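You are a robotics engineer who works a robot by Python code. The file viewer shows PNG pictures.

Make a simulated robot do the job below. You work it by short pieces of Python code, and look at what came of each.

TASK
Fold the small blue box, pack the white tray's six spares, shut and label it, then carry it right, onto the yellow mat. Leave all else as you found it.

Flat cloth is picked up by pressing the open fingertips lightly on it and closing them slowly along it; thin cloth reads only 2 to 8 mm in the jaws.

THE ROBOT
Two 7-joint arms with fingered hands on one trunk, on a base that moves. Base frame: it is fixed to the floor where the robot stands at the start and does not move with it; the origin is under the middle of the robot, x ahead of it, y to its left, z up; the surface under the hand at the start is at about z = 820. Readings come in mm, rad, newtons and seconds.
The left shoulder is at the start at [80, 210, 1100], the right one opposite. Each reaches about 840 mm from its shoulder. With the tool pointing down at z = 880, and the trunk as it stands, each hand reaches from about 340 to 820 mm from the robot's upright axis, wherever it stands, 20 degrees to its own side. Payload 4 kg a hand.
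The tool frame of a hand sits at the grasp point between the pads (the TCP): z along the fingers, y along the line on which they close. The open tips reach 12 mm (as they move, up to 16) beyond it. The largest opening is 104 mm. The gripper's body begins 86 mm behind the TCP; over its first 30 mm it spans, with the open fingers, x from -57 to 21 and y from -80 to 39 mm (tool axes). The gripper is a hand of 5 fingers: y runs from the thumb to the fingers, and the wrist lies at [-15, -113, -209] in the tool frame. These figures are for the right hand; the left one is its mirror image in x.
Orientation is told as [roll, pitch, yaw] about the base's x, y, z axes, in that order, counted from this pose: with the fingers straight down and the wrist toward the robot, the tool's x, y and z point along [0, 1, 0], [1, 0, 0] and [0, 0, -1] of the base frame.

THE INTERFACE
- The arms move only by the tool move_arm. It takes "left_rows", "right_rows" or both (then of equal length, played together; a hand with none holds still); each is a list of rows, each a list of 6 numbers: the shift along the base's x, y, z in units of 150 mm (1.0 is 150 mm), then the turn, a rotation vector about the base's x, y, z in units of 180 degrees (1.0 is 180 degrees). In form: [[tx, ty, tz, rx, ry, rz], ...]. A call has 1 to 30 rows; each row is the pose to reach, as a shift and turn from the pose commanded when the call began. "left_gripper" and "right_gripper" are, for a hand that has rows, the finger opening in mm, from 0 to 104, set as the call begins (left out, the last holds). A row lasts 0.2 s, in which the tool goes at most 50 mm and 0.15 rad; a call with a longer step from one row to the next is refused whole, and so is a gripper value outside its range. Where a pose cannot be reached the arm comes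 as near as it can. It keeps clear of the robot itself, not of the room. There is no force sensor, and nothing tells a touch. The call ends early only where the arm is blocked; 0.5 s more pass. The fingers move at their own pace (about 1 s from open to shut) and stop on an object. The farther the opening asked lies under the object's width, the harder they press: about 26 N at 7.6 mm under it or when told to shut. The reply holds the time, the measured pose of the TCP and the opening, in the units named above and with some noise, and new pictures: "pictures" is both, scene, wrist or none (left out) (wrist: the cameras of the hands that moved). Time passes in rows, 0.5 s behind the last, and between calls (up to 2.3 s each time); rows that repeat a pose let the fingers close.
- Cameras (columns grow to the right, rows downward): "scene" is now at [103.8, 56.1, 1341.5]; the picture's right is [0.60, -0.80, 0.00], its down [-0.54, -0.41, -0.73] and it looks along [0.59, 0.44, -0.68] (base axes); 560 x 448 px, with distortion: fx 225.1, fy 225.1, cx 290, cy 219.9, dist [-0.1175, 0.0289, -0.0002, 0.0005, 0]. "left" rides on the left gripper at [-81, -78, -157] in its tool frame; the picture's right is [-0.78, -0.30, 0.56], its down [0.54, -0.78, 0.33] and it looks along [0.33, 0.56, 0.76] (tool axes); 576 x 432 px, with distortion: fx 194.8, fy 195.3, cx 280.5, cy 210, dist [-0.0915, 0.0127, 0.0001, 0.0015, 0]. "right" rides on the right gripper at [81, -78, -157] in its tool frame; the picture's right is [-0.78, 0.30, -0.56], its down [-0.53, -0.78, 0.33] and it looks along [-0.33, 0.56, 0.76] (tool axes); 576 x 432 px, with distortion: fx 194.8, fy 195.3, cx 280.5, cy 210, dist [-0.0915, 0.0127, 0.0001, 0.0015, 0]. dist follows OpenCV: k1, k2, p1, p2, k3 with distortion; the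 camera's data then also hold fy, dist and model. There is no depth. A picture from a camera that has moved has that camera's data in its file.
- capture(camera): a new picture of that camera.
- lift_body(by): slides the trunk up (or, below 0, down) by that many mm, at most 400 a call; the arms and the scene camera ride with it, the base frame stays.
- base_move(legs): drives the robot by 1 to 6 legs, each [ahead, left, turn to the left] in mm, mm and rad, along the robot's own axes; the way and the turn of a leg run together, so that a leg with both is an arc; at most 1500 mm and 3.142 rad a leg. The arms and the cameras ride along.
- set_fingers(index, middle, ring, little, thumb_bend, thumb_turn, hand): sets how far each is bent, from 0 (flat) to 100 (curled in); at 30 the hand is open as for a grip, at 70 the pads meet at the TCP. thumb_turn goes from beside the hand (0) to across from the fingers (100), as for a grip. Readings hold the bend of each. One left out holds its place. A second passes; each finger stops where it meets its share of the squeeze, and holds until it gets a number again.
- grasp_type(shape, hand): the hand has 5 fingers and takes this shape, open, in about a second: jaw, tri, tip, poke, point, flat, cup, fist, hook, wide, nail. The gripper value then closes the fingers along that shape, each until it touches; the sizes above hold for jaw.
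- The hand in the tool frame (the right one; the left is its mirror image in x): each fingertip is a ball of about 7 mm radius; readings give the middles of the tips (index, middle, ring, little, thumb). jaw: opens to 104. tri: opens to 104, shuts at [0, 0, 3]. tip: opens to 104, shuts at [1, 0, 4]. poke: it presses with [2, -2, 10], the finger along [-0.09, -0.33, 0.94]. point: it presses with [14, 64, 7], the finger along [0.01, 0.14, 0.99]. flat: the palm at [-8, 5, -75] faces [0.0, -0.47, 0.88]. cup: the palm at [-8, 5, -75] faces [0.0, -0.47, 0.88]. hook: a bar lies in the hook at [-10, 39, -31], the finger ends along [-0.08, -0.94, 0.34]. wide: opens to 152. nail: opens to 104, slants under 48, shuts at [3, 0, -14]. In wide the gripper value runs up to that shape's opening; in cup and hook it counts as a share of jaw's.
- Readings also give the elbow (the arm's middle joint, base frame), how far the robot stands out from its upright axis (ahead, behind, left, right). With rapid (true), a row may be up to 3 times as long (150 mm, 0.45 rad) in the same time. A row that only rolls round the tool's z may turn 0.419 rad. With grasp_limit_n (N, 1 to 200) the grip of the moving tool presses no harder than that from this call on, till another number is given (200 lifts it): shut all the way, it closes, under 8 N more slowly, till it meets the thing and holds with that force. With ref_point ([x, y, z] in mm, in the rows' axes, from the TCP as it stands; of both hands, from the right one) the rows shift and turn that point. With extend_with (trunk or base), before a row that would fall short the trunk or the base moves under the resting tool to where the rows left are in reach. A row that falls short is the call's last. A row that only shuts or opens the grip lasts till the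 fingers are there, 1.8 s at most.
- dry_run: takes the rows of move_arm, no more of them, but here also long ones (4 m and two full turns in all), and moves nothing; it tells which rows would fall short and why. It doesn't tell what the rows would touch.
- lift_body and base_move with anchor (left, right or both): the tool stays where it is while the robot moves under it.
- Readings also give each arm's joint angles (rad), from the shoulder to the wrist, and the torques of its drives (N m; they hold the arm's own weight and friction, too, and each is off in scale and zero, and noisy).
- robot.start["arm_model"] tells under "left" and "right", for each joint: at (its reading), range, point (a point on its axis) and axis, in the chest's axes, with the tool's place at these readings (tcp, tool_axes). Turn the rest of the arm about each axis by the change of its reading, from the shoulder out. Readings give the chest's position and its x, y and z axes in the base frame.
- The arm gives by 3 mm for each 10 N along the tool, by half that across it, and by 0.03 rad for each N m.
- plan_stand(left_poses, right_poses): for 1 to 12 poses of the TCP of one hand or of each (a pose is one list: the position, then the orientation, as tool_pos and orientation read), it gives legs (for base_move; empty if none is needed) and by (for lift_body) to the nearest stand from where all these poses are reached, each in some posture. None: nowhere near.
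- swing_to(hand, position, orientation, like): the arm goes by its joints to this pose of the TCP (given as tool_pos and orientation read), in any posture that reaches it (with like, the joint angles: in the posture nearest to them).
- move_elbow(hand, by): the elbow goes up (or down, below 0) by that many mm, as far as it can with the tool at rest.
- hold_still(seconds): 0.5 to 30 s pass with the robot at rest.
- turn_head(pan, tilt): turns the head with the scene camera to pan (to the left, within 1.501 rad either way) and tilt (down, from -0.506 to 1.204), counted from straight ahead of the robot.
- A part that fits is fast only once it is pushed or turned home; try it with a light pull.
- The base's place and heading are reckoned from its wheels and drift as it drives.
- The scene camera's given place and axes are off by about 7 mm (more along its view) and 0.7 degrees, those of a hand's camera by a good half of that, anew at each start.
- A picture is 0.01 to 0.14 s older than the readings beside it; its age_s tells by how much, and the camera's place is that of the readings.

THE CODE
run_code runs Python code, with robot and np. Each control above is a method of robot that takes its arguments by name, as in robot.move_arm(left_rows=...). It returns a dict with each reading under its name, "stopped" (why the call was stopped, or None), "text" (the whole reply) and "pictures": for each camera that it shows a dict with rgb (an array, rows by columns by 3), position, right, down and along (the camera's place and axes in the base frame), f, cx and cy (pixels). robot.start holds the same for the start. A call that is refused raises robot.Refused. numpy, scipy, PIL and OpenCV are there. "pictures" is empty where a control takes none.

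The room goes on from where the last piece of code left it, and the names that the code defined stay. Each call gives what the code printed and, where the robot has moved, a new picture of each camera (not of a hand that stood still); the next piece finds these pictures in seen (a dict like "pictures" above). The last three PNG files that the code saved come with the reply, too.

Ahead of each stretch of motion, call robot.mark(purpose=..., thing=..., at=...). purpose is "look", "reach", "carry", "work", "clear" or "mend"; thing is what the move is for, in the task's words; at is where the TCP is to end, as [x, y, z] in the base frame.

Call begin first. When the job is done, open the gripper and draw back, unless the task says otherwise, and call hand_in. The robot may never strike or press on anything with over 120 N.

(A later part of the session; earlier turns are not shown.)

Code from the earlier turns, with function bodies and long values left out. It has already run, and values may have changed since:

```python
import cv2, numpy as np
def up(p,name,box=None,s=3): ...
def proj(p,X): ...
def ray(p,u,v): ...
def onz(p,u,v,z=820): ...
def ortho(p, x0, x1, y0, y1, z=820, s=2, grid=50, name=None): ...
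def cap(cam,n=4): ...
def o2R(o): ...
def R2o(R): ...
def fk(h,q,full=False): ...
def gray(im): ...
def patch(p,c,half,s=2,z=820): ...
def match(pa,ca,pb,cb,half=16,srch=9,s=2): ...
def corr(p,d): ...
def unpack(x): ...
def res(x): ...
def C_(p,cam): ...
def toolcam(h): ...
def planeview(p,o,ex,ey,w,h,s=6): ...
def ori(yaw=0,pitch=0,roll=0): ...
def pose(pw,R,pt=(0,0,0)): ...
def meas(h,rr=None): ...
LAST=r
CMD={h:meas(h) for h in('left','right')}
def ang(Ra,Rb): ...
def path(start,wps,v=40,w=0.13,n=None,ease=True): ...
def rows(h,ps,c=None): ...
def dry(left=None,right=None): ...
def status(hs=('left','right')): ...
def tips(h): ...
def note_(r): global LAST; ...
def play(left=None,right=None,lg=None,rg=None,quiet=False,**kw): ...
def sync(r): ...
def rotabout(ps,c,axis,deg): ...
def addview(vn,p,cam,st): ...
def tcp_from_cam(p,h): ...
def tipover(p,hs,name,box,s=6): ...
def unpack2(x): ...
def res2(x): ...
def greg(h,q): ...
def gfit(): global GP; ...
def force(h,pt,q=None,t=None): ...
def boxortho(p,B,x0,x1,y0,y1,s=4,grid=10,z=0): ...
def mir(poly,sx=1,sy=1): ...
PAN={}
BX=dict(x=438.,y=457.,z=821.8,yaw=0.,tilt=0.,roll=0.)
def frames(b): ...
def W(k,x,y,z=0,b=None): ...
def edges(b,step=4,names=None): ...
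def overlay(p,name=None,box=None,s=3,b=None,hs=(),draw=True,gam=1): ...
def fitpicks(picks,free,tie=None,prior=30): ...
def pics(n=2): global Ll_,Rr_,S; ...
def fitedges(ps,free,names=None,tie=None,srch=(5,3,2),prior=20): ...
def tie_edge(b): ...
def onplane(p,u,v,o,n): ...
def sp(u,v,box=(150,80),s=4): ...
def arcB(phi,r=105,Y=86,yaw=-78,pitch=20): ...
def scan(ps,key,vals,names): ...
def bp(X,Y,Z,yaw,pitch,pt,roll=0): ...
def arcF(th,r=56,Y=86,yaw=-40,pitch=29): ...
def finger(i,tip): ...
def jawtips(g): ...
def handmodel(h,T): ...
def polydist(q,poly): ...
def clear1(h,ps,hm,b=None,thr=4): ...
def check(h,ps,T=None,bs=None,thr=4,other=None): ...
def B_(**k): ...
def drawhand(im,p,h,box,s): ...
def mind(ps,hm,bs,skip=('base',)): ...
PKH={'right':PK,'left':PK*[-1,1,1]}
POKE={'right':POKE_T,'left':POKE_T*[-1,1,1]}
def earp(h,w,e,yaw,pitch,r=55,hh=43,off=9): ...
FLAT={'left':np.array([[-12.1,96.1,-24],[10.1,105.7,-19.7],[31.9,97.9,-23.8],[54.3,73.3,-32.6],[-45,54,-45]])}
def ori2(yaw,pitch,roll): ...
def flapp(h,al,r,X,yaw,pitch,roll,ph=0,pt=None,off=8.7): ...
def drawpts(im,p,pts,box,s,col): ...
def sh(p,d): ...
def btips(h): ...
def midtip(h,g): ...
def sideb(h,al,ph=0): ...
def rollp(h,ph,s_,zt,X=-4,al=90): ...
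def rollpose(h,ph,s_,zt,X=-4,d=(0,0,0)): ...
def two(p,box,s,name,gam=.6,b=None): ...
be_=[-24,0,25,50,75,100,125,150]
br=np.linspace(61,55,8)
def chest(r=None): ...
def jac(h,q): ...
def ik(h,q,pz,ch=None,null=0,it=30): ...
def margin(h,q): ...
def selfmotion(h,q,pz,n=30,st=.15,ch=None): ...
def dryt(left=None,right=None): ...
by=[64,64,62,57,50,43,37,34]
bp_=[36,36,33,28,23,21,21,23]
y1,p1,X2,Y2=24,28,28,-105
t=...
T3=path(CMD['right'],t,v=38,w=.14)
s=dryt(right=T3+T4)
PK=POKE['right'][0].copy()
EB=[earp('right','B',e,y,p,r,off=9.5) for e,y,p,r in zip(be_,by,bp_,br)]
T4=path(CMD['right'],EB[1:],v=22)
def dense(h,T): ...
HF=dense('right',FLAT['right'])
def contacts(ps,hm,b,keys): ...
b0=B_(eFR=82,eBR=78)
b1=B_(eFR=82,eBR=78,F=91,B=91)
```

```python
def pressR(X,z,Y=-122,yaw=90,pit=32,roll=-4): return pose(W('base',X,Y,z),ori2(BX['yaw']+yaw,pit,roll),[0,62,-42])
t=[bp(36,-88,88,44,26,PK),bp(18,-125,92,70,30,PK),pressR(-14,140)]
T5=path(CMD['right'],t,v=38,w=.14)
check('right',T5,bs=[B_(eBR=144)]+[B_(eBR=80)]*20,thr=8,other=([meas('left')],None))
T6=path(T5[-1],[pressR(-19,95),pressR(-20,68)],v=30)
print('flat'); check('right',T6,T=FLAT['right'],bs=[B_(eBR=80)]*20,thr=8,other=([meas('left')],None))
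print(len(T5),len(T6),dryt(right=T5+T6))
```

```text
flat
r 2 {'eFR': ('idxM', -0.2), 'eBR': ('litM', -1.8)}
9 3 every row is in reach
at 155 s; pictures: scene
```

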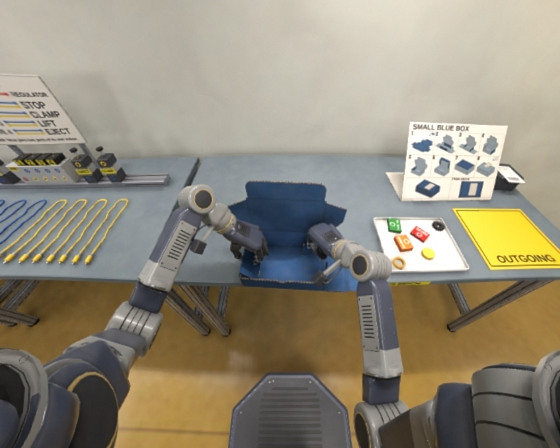

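```python
robot.mark(purpose='reach',thing='right ears of the blue box, to stand the long walls upright',at=T6[-1][0].tolist())
play(right=T5)
r=note_(robot.grasp_type(shape='flat',hand='right'))
print(LAST['right_fingertips'],LAST['right_bend'])
pics(2)
BX['eBR']=80
scan([S,Rr_,Ll_],'eBR',np.arange(55,110,1),['eBR'])
fitedges([S,Rr_,Ll_],['x','y','yaw','F','B','lid','oL','sL','iL','eFR','eBR'],srch=(4,3,2))
overlay(Rr_,'c.png',s=2,hs=('right',),gam=.7)
overlay(Ll_,'b.png',(160,30,400,270),s=4,hs=('right',),gam=.7)
```

```text
right tcp [447.1 315.2 894.1] err [-2.2 -0.1  1. ] rot [ 0.2  0.2 -0.1] gap 0.1 q [0.079, 0.428, 0.389, 1.422, 1.115, -2.011, -1.534] elb [187.0, 241.4, 919.6]
[[9.8, 92.1, -18.9], [-11.2, 101.2, -13.2], [-31.3, 90.2, -16.3], [-56.8, 67.1, -29.1], [44.7, 55.7, -47.4]] [3.0, 4.0, 7.0, 14.0, 34.0, 23.0]
eBR 76.0 1.3
{'x': 468.8, 'y': 468.5, 'yaw': -3.7, 'F': 83.1, 'B': 80.2, 'lid': 14.6, 'oL': 87.8, 'sL': 56.1, 'iL': 88.5, 'eFR': 78.6, 'eBR': 76.8} med 0.3 2292
at 158 s; pictures: scene, right, c.png, b.png
```

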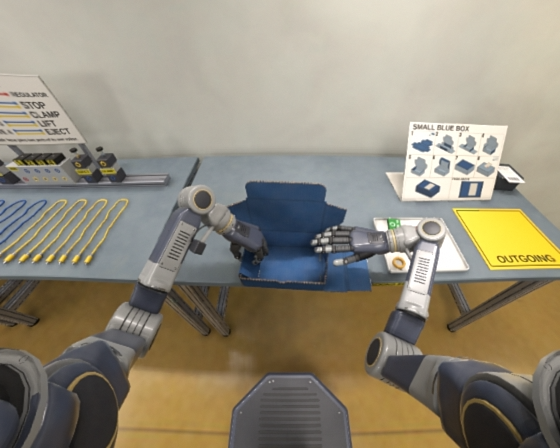

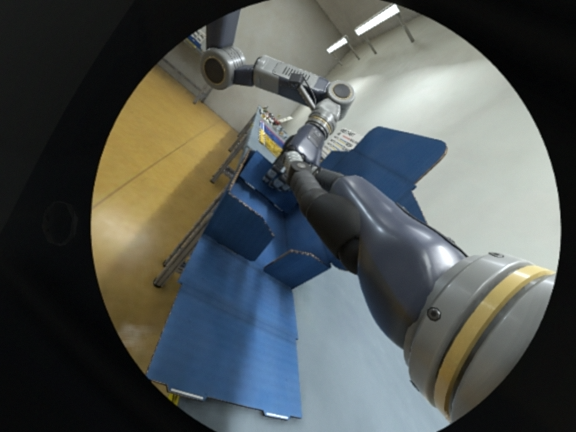

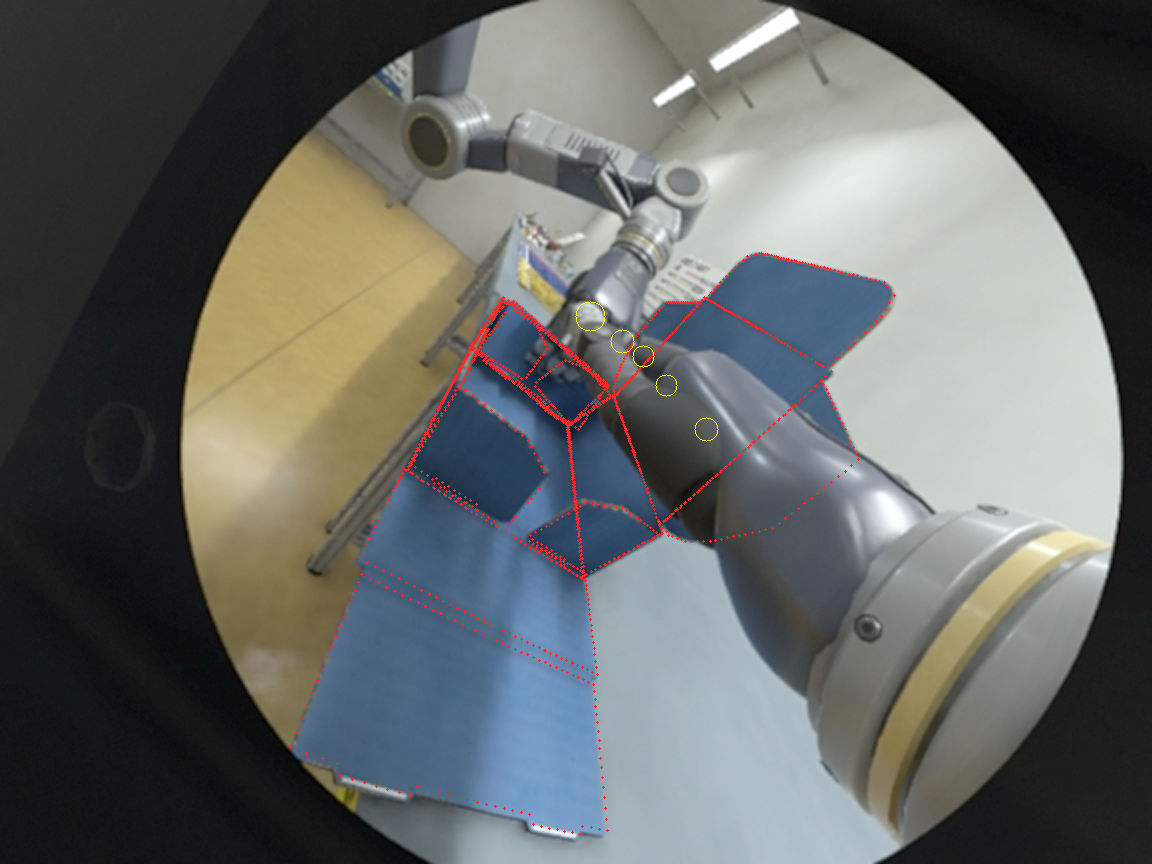

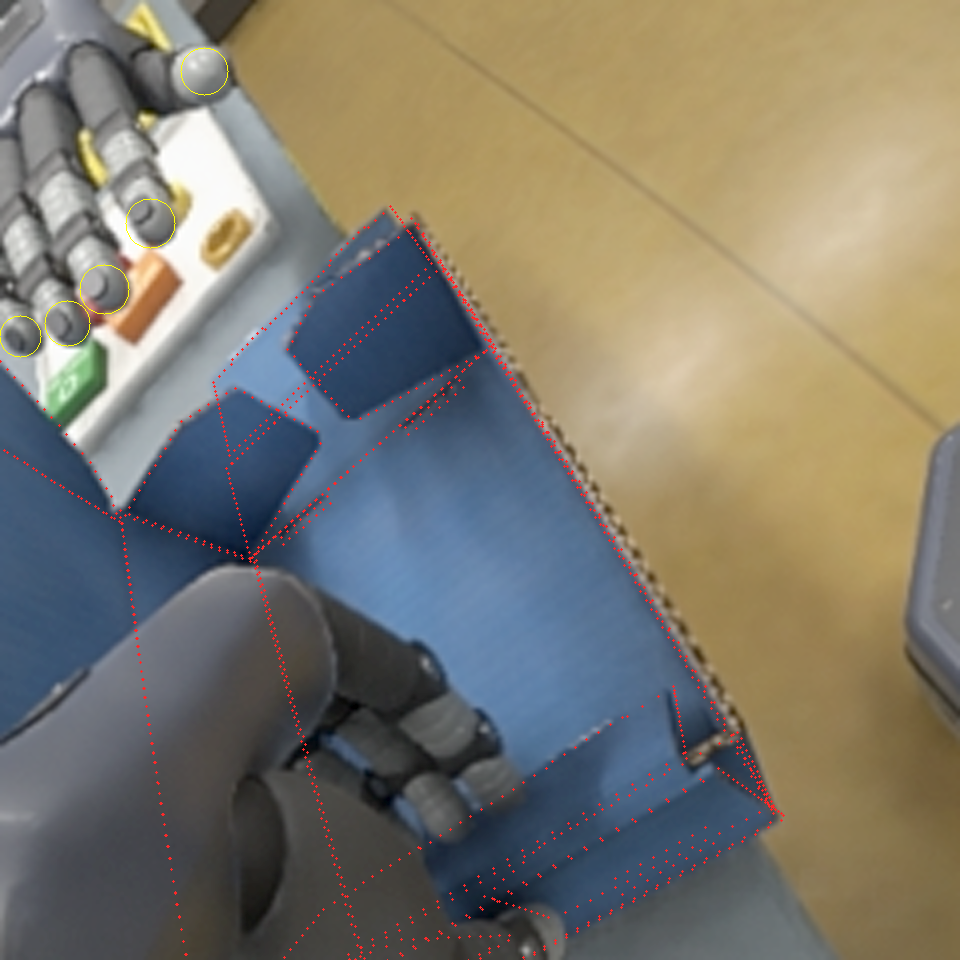

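```python
for yaw in(90,82,76):
    print('yaw',yaw)
    for q,e in selfmotion('right',LAST['right_joint angles'],pressR(-20,62,yaw=yaw),n=4,st=.3):
        print(q.round(2),e.round(0),margin('right',q).min().round(2))
b1=B_(F=91,B=91)
for yaw,pit,roll,X,Y in((82,32,-3,-20,-120),(80,32,-3,-20,-118),(80,30,-2,-20,-118)):
    for b,z in((BX,72),(b1,66)):
        print(yaw,pit,roll,z,contacts(pressR(X,z,Y,yaw,pit,roll),HF,b,['eFR','eBR','F']))
```

```text
yaw 90
[ 0.72  0.38 -0.55  1.24  1.39 -1.68 -1.69] [143. 169. 915.] 0.33
[ 0.57  0.36 -0.31  1.24  1.31 -1.74 -1.71] [147. 188. 912.] 0.27
[ 0.41  0.34 -0.08  1.24  1.22 -1.79 -1.72] [153. 206. 911.] 0.22
[ 0.24  0.35  0.15  1.24  1.14 -1.84 -1.75] [159. 222. 911.] 0.16
[ 0.08  0.36  0.38  1.24  1.05 -1.89 -1.77] [167. 240. 913.] 0.11
[-0.07  0.39  0.61  1.24  0.95 -1.95 -1.81] [176. 258. 916.] 0.06
[-0.2   0.44  0.83  1.24  0.83 -2.   -1.86] [187. 277. 923.] 0.01
[-0.31  0.5   1.04  1.24  0.69 -2.06 -1.92] [202. 297. 932.] -0.05
[-0.38  0.58  1.23  1.24  0.52 -2.11 -2.01] [219. 317. 946.] -0.1
yaw 82
[ 0.76  0.26 -0.5   1.37  1.33 -1.62 -1.64] [115. 191. 906.] 0.39
[ 0.58  0.24 -0.27  1.37  1.27 -1.66 -1.65] [120. 206. 904.] 0.34
[ 0.4   0.24 -0.04  1.37  1.21 -1.7  -1.66] [124. 219. 904.] 0.3
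[ 0.22  0.24  0.19  1.37  1.16 -1.74 -1.68] [129. 232. 904.] 0.26
[ 0.04  0.25  0.42  1.37  1.1  -1.79 -1.7 ] [135. 245. 905.] 0.22
[-0.13  0.28  0.65  1.37  1.03 -1.83 -1.73] [143. 260. 907.] 0.18
[-0.28  0.32  0.87  1.37  0.94 -1.88 -1.76] [153. 277. 912.] 0.12
[-0.41  0.39  1.09  1.37  0.82 -1.95 -1.82] [167. 298. 919.] 0.06
[-0.49  0.48  1.29  1.37  0.68 -2.01 -1.89] [186. 320. 931.] -0.0
yaw 76
[ 0.78  0.17 -0.46  1.46  1.28 -1.57 -1.6 ] [ 95. 210. 901.] 0.44
[ 0.59  0.16 -0.24  1.46  1.24 -1.6  -1.61] [ 99. 220. 901.] 0.41
[ 0.39  0.16 -0.01  1.46  1.21 -1.63 -1.62] [102. 229. 901.] 0.38
[ 0.2   0.16  0.21  1.46  1.17 -1.66 -1.63] [106. 238. 901.] 0.35
[ 0.01  0.17  0.44  1.46  1.13 -1.69 -1.65] [110. 248. 901.] 0.32
[-0.18  0.19  0.67  1.46  1.09 -1.72 -1.66] [116. 259. 903.] 0.29
[-0.35  0.22  0.89  1.46  1.03 -1.76 -1.69] [124. 273. 905.] 0.24
[-0.5   0.28  1.11  1.46  0.94 -1.82 -1.73] [135. 291. 910.] 0.18
[-0.6   0.37  1.32  1.46  0.82 -1.9  -1.79] [153. 315. 919.] 0.11
82 32 -3 72 {'eFR': ('thTIP', -0.9, [-61.0, -121.0, 72.0]), 'eBR': ('litM', 1.4, [32.0, -124.0, 76.0]), 'F': ('thTIP', 15.4, [-61.0, -121.0, 72.0])}
82 32 -3 66 {'eFR': ('thTIP', -1.9, [-61.0, -121.0, 66.0]), 'eBR': ('litM', 0.8, [32.0, -124.0, 70.0]), 'F': ('thTIP', 6.7, [-61.0, -121.0, 66.0])}
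80 32 -3 72 {'eFR': ('thTIP', -2.2, [-61.0, -118.0, 72.0]), 'eBR': ('litM', 1.5, [32.0, -124.0, 76.0]), 'F': ('thTIP', 14.3, [-61.0, -118.0, 72.0])}
80 32 -3 66 {'eFR': ('thTIP', -5.0, [-61.0, -118.0, 66.0]), 'eBR': ('litM', 0.8, [32.0, -124.0, 70.0]), 'F': ('thTIP', 4.9, [-61.0, -118.0, 66.0])}
80 30 -2 72 {'eFR': ('thTIP', -1.3, [-61.0, -118.0, 73.0]), 'eBR': ('litM', 0.5, [32.0, -124.0, 75.0]), 'F': ('thTIP', 14.6, [-61.0, -118.0, 73.0])}
80 30 -2 66 {'eFR': ('thTIP', -4.4, [-61.0, -118.0, 67.0]), 'eBR': ('litM', -0.2, [33.0, -122.0, 69.0]), 'F': ('thTIP', 4.9, [-61.0, -118.0, 67.0])}
at 158 s; pictures: none, as the robot has not moved
```

```python
T6=path(CMD['right'],[pressR(-17,95,-125,88),pressR(-18,68,-125,88)],v=24)
robot.mark(purpose='mend',thing='right ears of the blue box, to stand the long walls upright',at=T6[-1][0].tolist())
play(right=T6)
print(LAST['right_fingertips'],LAST['right_bend'],btips('right'),force('right',[0,62,-42]))
pics(2)
fitedges([S,Rr_,Ll_],['x','y','yaw','F','B','lid','oL','sL','iL','eFR','eBR'],srch=(4,3,2))
overlay(Rr_,'c.png',(150,80,400,300),s=4,hs=('right',),gam=.7)
overlay(Ll_,'b.png',(160,30,400,270),s=4,hs=('right',),gam=.7)
```

```text
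right tcp [444.6 314.8 823.3] err [0.2 0.8 2.2] rot [ 0.1  0.3 -0. ] gap 95.8 q [0.148, 0.339, 0.305, 1.278, 1.098, -1.876, -1.726] elb [160.8, 237.4, 914.0]
[[11.0, 96.2, -25.3], [-10.7, 106.1, -20.5], [-32.2, 98.0, -23.1], [-55.5, 75.9, -36.1], [42.2, 55.8, -47.1]] [0.0, 0.0, 0.0, 1.0, 32.0, 0.0] [[ -27.4  -86.1   73.4]
 [  -5.4  -75.8   75.9]
 [  15.9  -84.9   75.1]
 [  38.3 -111.3   76. ]
 [ -59.9 -130.8   68.6]] (array([-0.2,  0.7,  0.4]), array([ 0.34, -0.14, -0.15, -0.94,  0.15,  0.04, -0.18]))
{'x': 468.9, 'y': 467.3, 'yaw': -3.4, 'F': 83.3, 'B': 80.7, 'lid': 13.7, 'oL': 86.6, 'sL': 43.9, 'iL': 101.4, 'eFR': 80.2, 'eBR': 78.9} med 0.29 2157
at 159 s; pictures: scene, right, c.png, b.png
```

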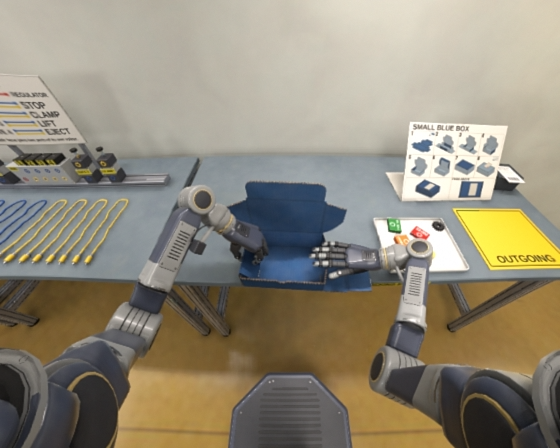

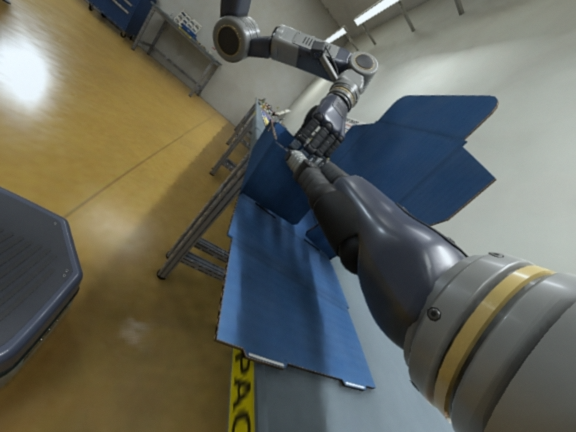

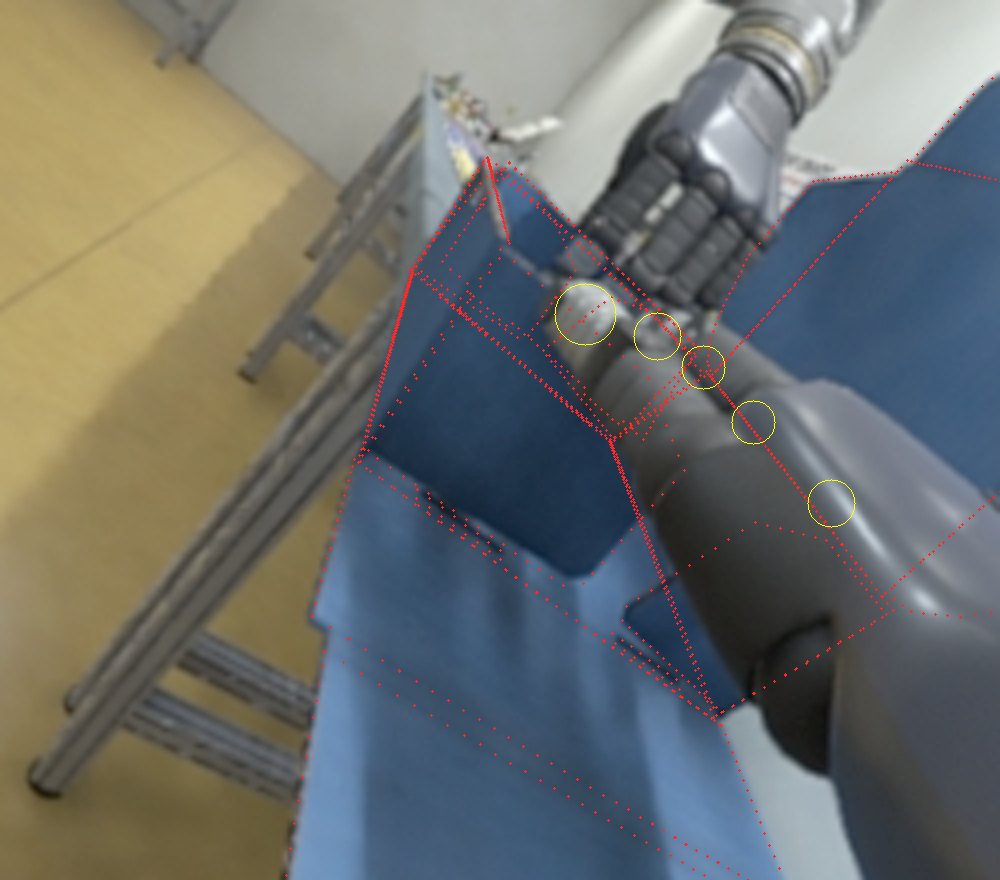

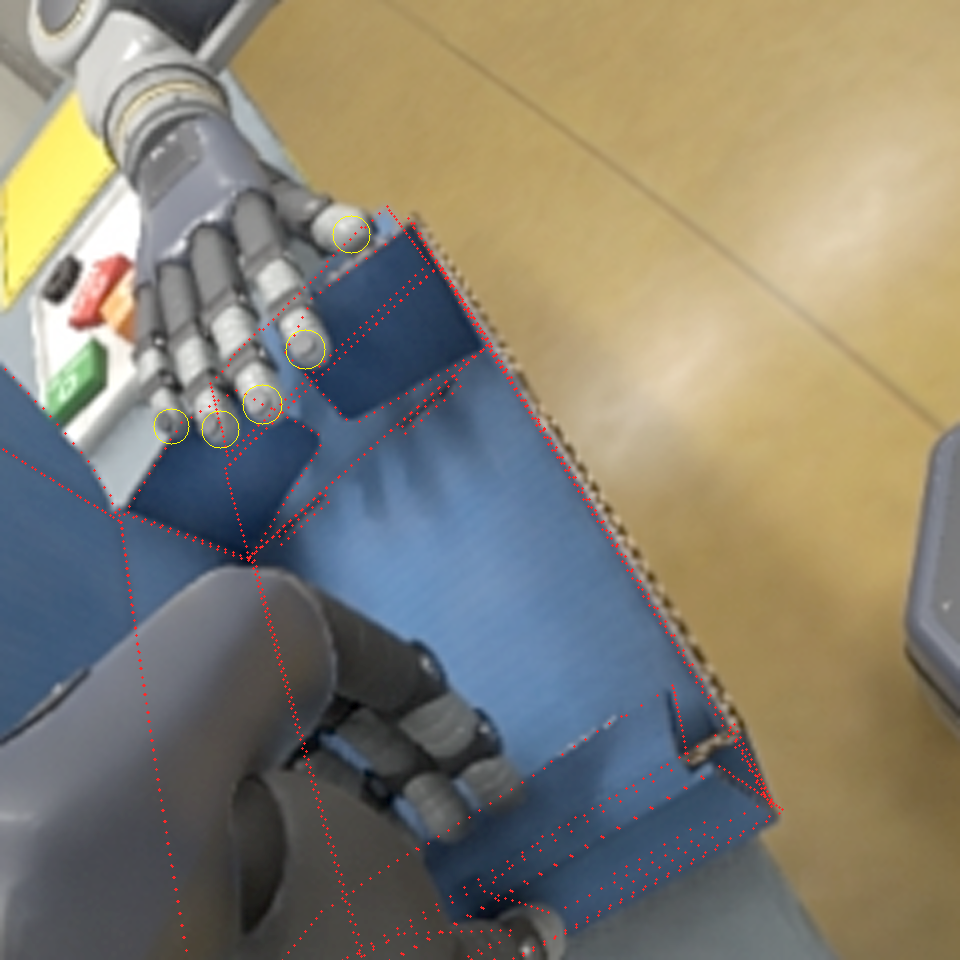

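```python
wl,gl=rollpose('left',124,38,49,X=-3); print(gl)
L=path(CMD['left'],[wl],n=3,ease=False)
R=path(CMD['right'],[pressR(-19,63,-125,88),pressR(-22,58,-125,88)],n=6,ease=False)
robot.mark(purpose='mend',thing='press the right ears down to stand the long walls upright',at=R[-1][0].tolist())
play(left=L,right=R,lg=float(gl))
print(LAST['right_fingertips'],btips('right'),force('right',[0,62,-42]))
print(LAST['left_fingertips'],btips('left'),force('left',[0,0,0]))
pics(2)
BX.update(F=87,B=87,sL=60,iL=65,oL=89)
scan([S,Rr_,Ll_],'F',np.arange(78,96,.5),['F','eFR'])
scan([S,Rr_,Ll_],'B',np.arange(78,96,.5),['B','eBR'])
scan([S,Rr_,Ll_],'lid',np.arange(0,25,.5),['lid','T','dL','dR'])
fitedges([S,Rr_,Ll_],['x','y','yaw','F','B','lid','oL','sL','iL','eFR','eBR'],srch=(4,3,2))
overlay(Rr_,'c.png',(150,80,400,300),s=4,gam=.7)
overlay(Ll_,'b.png',(160,60,400,300),s=4,gam=.7)
```

```text
36.2603630649964
left tcp [457.9 566.6 876.3] err [-2.6  0.1 -2.8] rot [-0.1  0.1 -0.1] gap 35.9 q [0.595, 0.654, -0.75, 1.435, 1.237, -1.716, -1.234] elb [212.5, 772.1, 956.7]
right tcp [442.8 311.7 814.9] err [ 1.5 -1.3  3.8] rot [ 0.9  0.4 -0.5] gap 95.8 q [0.157, 0.326, 0.311, 1.264, 1.105, -1.874, -1.751] elb [155.5, 237.7, 912.3]
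[[10.7, 96.1, -24.2], [-10.7, 106.1, -20.5], [-32.2, 98.0, -23.1], [-55.5, 75.9, -36.1], [40.3, 57.2, -47.3]] [[ -29.   -88.4   65. ]
 [  -7.3  -78.9   68.6]
 [  14.   -88.1   67.6]
 [  36.1 -114.8   68.1]
 [ -60.3 -132.3   61.7]] (array([ 2.1, -0.1,  8.6]), array([ 0.31,  0.02, -0.27, -0.57,  0.08,  0.02, -0.12]))
[[-6.1, 20.1, 2.8], [12.1, 21.7, 3.0], [28.1, 19.1, 0.1], [42.1, 18.2, -11.5], [-0.1, -27.9, 2.1]] [[-22.8  78.4  54.2]
 [ -4.5  76.7  54. ]
 [ 11.4  79.7  56.5]
 [ 25.5  82.2  67.8]
 [-16.8 126.   48.1]] (array([ 1.8, -0.2, -0.1]), array([-0.37, -0.09,  0.72, -0.48, -0.  , -0.02,  0.14]))
F 84.5 1.11
B 83.0 1.02
lid 13.0 1.95
{'x': 468.9, 'y': 468.5, 'yaw': -3.1, 'F': 82.8, 'B': 82.8, 'lid': 13.4, 'oL': 88.3, 'sL': 33.1, 'iL': 93.2, 'eFR': 75.8, 'eBR': 71.5} med 0.28 2177
at 162 s; pictures: scene, right, left, c.png, b.png
```

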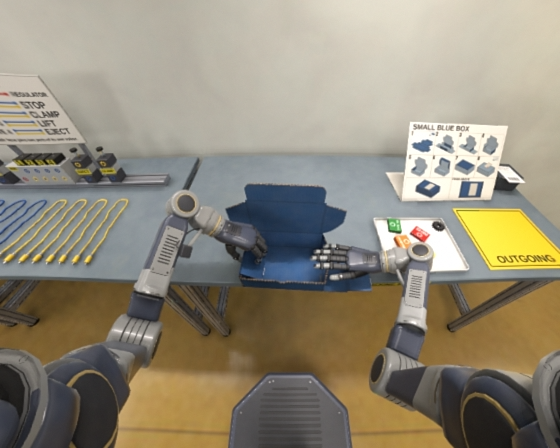

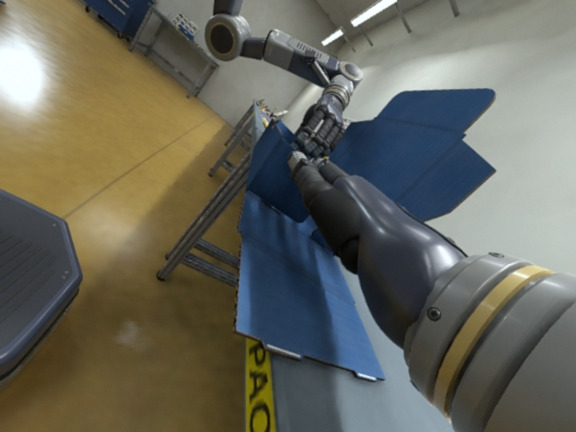

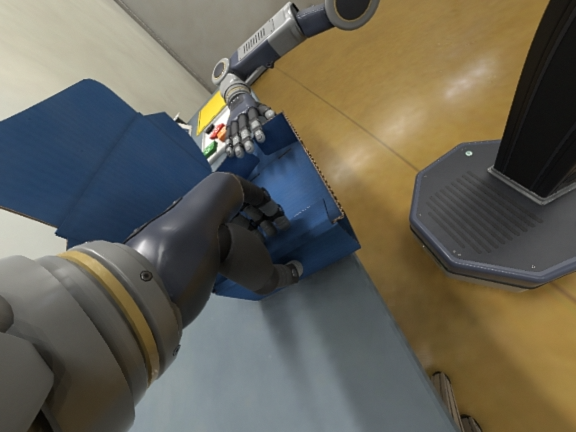

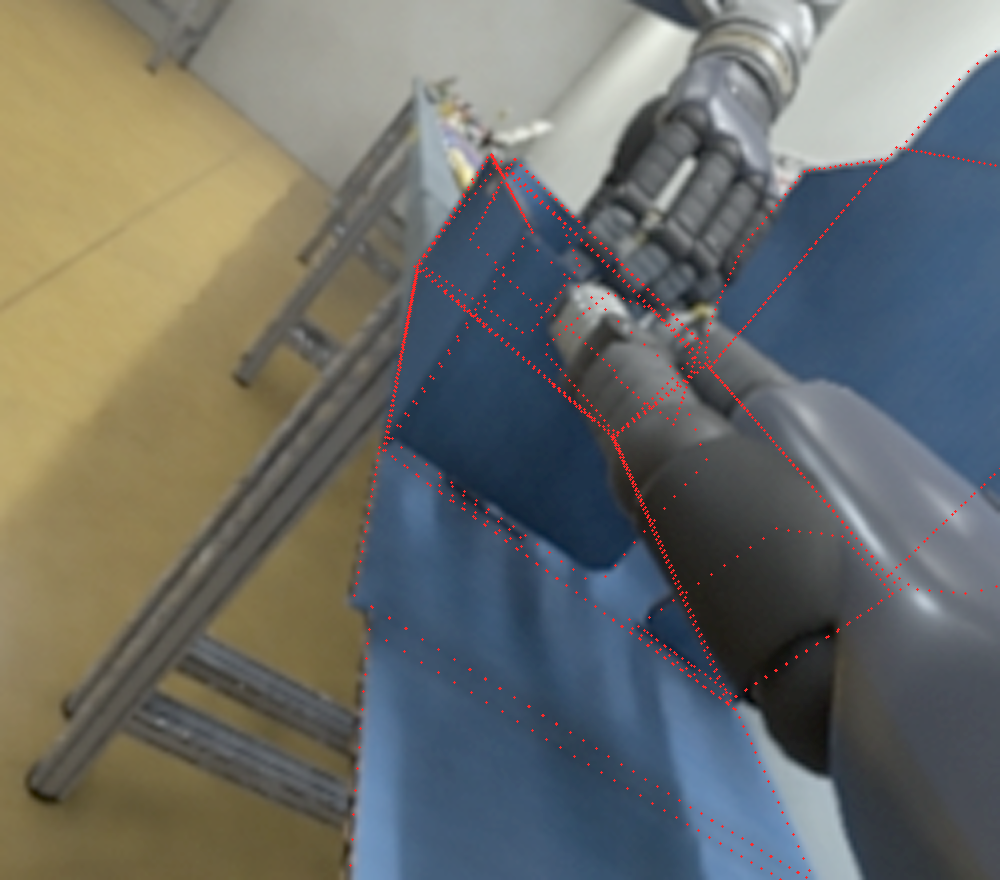

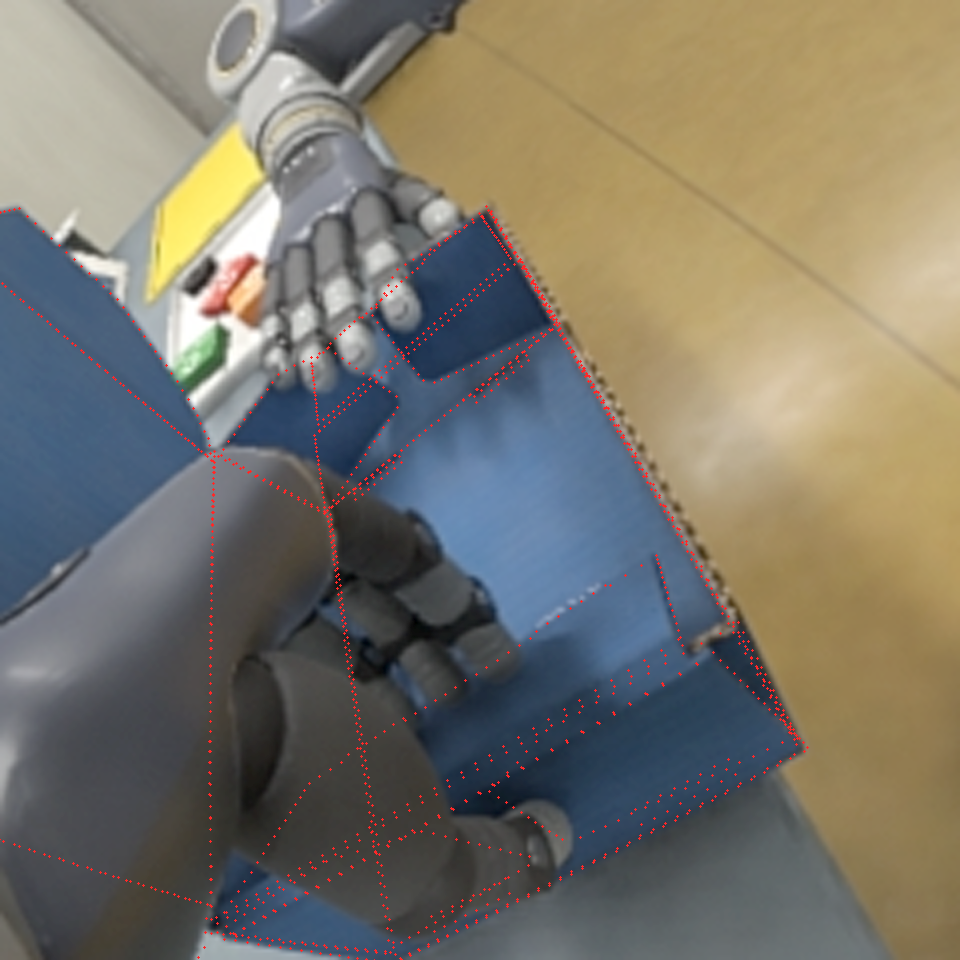

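```python
FLAT['right']=np.array(LAST['right_fingertips'],float); HF=dense('right',FLAT['right'])
print(contacts(meas('right'),HF,BX,['eFR','eBR','F','lid','dR']))
print(contacts(meas('right'),HF,B_(F=90,B=90),['eFR','eBR','F','lid','dR']))
pics(5)
two(Ll_,(215,100,295,190),8,'a.png')
two(S,(290,225,380,295),8,'b.png')
two(Ll_,(310,195,370,255),10,'c.png')
```

```text
{'eFR': ('idxM', -4.5, [-30.0, -126.0, 69.0]), 'eBR': ('litM', -5.9, [32.0, -130.0, 67.0]), 'F': ('thTIP', 21.2, [-61.0, -133.0, 62.0]), 'lid': ('litTIP', 40.2, [36.0, -116.0, 68.0]), 'dR': ('litTIP', 38.5, [36.0, -116.0, 68.0])}
{'eFR': ('idxM', -2.0, [-30.0, -123.0, 69.0]), 'eBR': ('litM', -2.7, [33.0, -128.0, 67.0]), 'F': ('thTIP', 16.2, [-61.0, -133.0, 62.0]), 'lid': ('litTIP', 31.1, [36.0, -116.0, 68.0]), 'dR': ('litTIP', 29.1, [36.0, -116.0, 68.0])}
at 162 s; pictures: a.png, b.png, c.png
```

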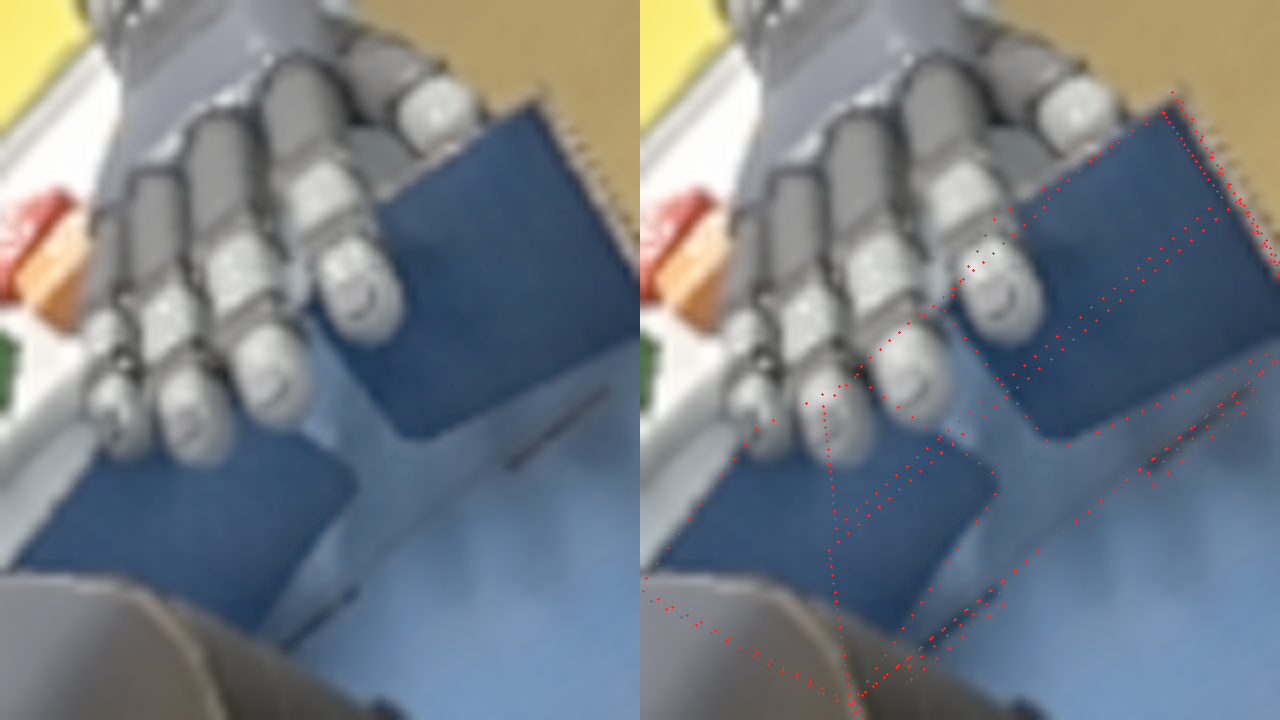

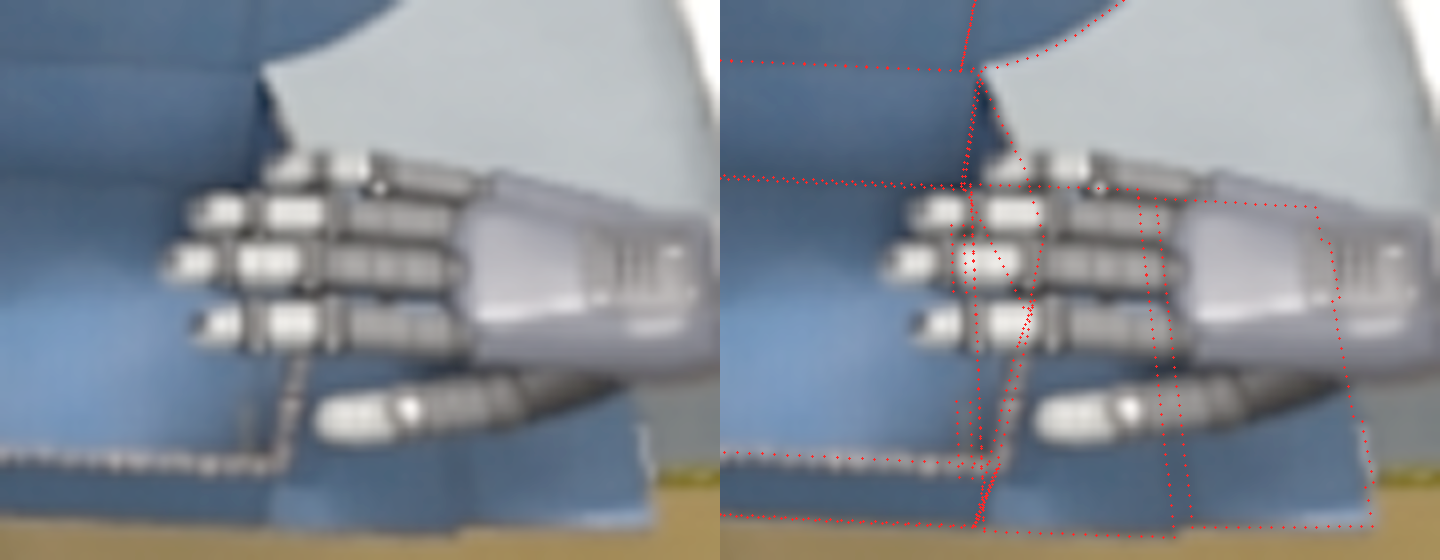

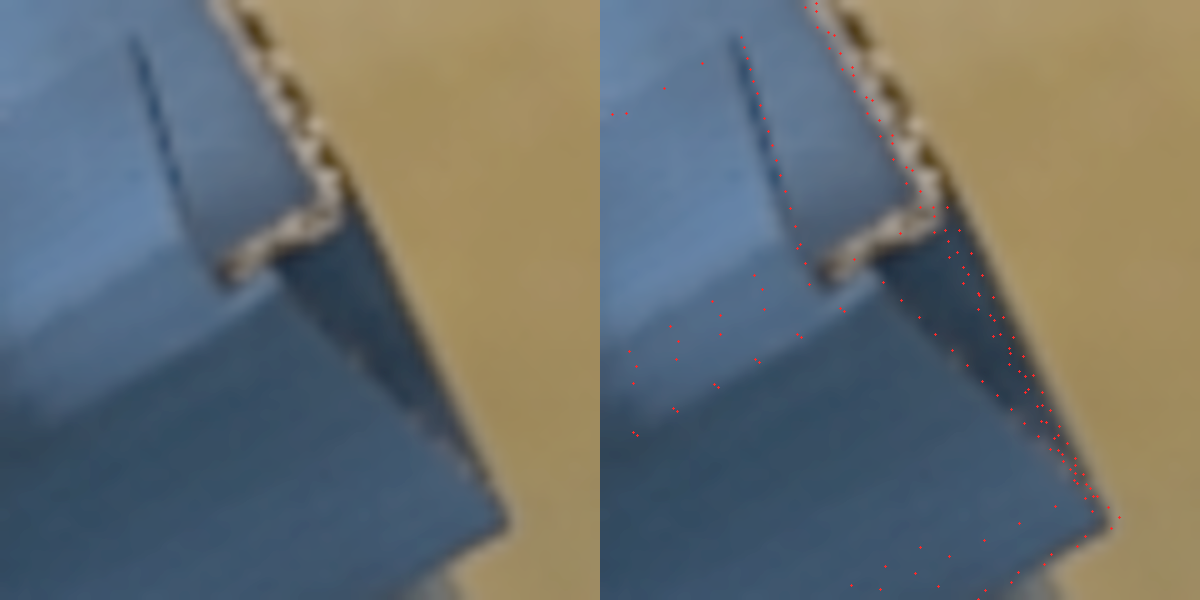

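```python
R=path(CMD['right'],[pressR(-31,56,-124,88,32,2)],n=4,ease=False)
R+=path(R[-1],[pressR(-19,52,-124,88,32,-2)],n=5,ease=False)
robot.mark(purpose='mend',thing='press the right ears down to stand the long walls upright',at=R[-1][0].tolist())
play(right=R)
print(LAST['right_fingertips'],btips('right'),force('right',[0,62,-42]))
print(btips('left'),force('left',[0,0,0]))
pics(3)
BX.update(F=87,B=87)
scan([S,Rr_,Ll_],'lid',np.arange(0,25,.5),['lid','T','dL','dR'])
fitedges([S,Rr_,Ll_],['x','y','yaw','F','B','lid','oL','sL','iL','eFR','eBR'],srch=(5,4,3,2))
two(Ll_,(215,100,295,190),8,'a.png')
two(S,(220,215,380,295),5,'b.png')
two(Ll_,(310,195,370,255),10,'c.png')
```

```text
right tcp [443.8 312.9 812.8] err [ 1.1 -2.2  7.8] rot [ 1.4 -0.7 -0.5] gap 95.8 q [0.162, 0.347, 0.309, 1.218, 1.101, -1.88, -1.756] elb [162.5, 234.7, 910.4]
[[11.6, 95.5, -23.3], [-10.7, 106.1, -20.5], [-32.2, 98.0, -23.1], [-55.3, 77.5, -38.7], [40.3, 57.2, -47.3]] [[ -28.3  -89.1   62.8]
 [  -5.8  -79.7   67.2]
 [  15.5  -88.8   65.8]
 [  37.4 -115.5   68.6]
 [ -58.9 -133.    60.6]] (array([-0.2, -1.5, 14.9]), array([ 0.43,  0.34, -0.5 , -0.9 ,  0.07,  0.02, -0.31]))
[[-21.4  77.   54.9]
 [ -3.2  75.5  55.2]
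 [ 12.8  78.3  57.7]
 [ 26.9  80.7  69. ]
 [-15.4 125.   48.5]] (array([ 1.2, -0.2, -1. ]), array([ 0.05, -0.5 ,  0.7 , -0.1 ,  0.  ,  0.03,  0.17]))
lid 5.5 1.93
{'x': 468.8, 'y': 470.3, 'yaw': -3.0, 'F': 87.6, 'B': 82.1, 'lid': 13.3, 'oL': 88.7, 'sL': 37.8, 'iL': 88.9, 'eFR': 71.9, 'eBR': 68.4} med 0.26 2139
at 164 s; pictures: scene, a.png, b.png, c.png
```

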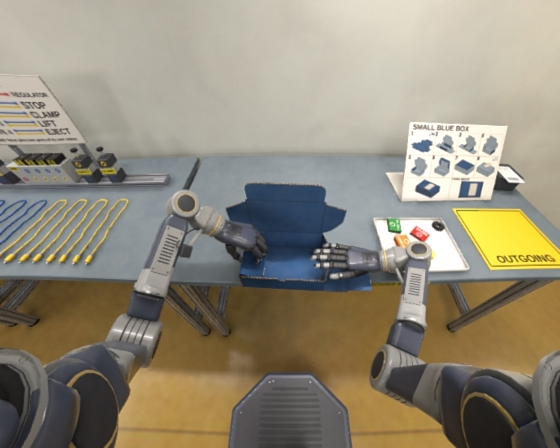

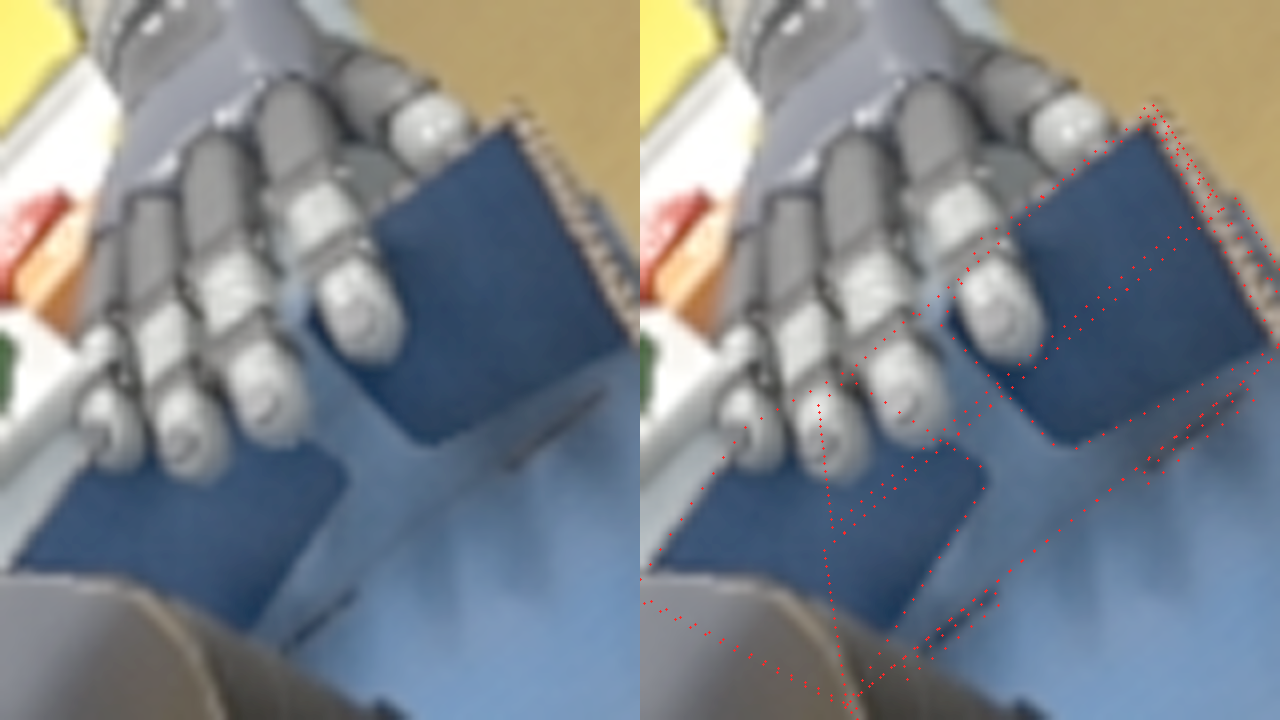

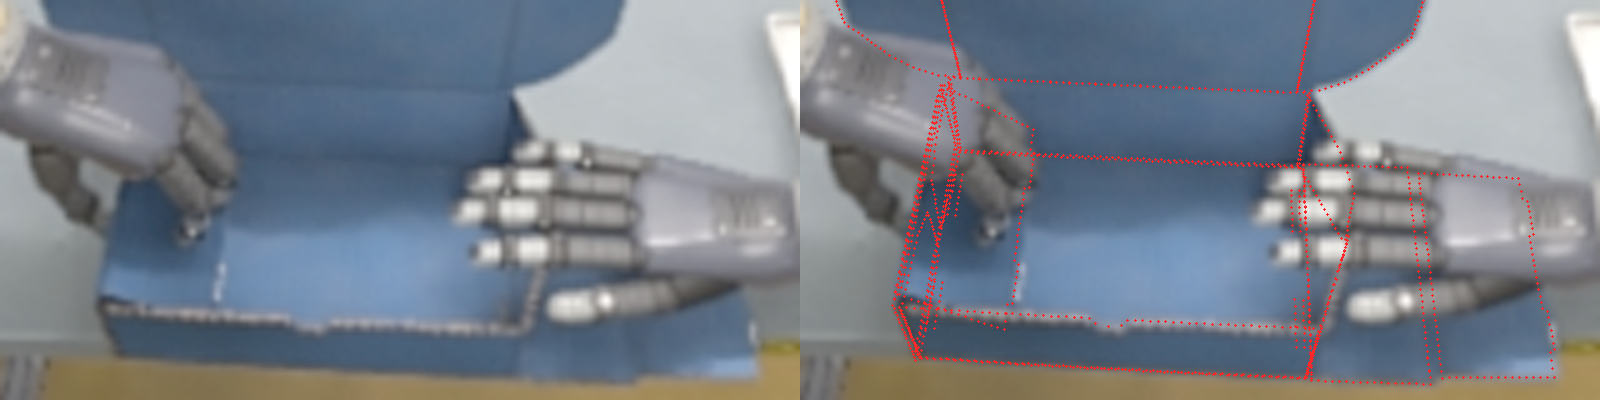

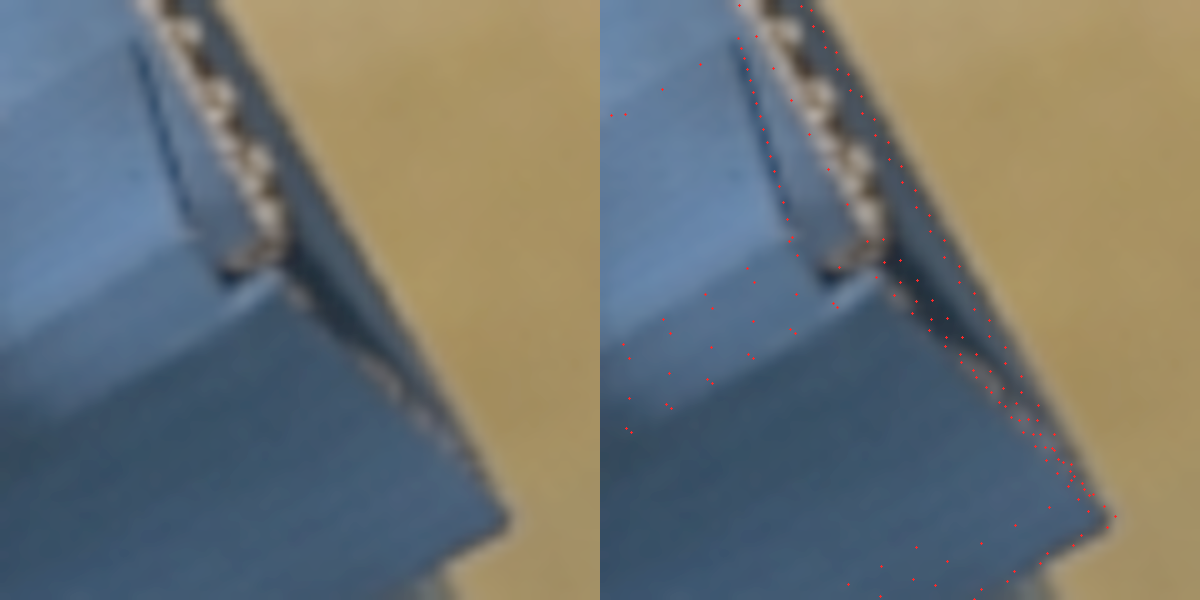

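```python
BXs=dict(BX)
R=path(CMD['right'],[pressR(-20,60,-123,88,32,2)],n=2,ease=False)
R+=path(R[-1],[pressR(-29,56,-123,88,32,6.5)],n=3,ease=False)
R+=path(R[-1],[pressR(-29,54.5,-123,88,32,2.5),pressR(-25,52.5,-123,88,32,1)],n=4,ease=False)
robot.mark(purpose='mend',thing='press the right ears down to stand the long walls upright',at=R[-1][0].tolist())
play(right=R)
print(LAST['right_fingertips'],btips('right'),force('right',[0,62,-42]))
print(btips('left'),force('left',[0,0,0]))
pics(3)
BX.update(F=87,B=87)
fitedges([S,Rr_,Ll_],['x','y','yaw','F','B','lid','oL','sL','iL','eFR','eBR'],srch=(6,5,4,3,2))
two(Ll_,(215,100,295,190),8,'a.png')
two(S,(220,175,380,295),5,'b.png')
two(Ll_,(310,195,370,255),10,'c.png')
```

```text
right tcp [434.6 317.4 812.8] err [ 1.1 -1.1  7.3] rot [ 1.3 -0.9 -0.1] gap 0.0 q [0.155, 0.335, 0.304, 1.234, 1.103, -1.895, -1.707] elb [157.9, 233.3, 908.7]
[[10.8, 96.3, -25.7], [-10.7, 106.1, -20.5], [-32.2, 98.0, -23.1], [-55.8, 75.3, -35.5], [40.3, 57.2, -47.3]] [[ -34.   -87.6   65.7]
 [ -12.1  -77.3   66.6]
 [   9.   -86.4   64.2]
 [  31.6 -113.    62. ]
 [ -65.2 -131.    62.6]] (array([-0.7,  0.1, 14.5]), array([ 0.24, -0.3 , -0.18, -0.16,  0.1 ,  0.07, -0.22]))
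[[-20.9  75.2  55.3]
 [ -2.9  73.7  55.2]
 [ 13.2  76.5  57.7]
 [ 27.2  78.8  69. ]
 [-14.9 123.2  48.5]] (array([ 0.9,  0.1, -1.1]), array([ 0.12, -0.58,  0.62,  0.17, -0.02,  0.04,  0.16]))
{'x': 468.0, 'y': 468.0, 'yaw': -3.0, 'F': 81.7, 'B': 86.8, 'lid': 14.2, 'oL': 86.6, 'sL': 35.8, 'iL': 92.8, 'eFR': 78.6, 'eBR': 72.7} med 0.31 2110
at 166 s; pictures: scene, right, a.png, b.png, c.png
```

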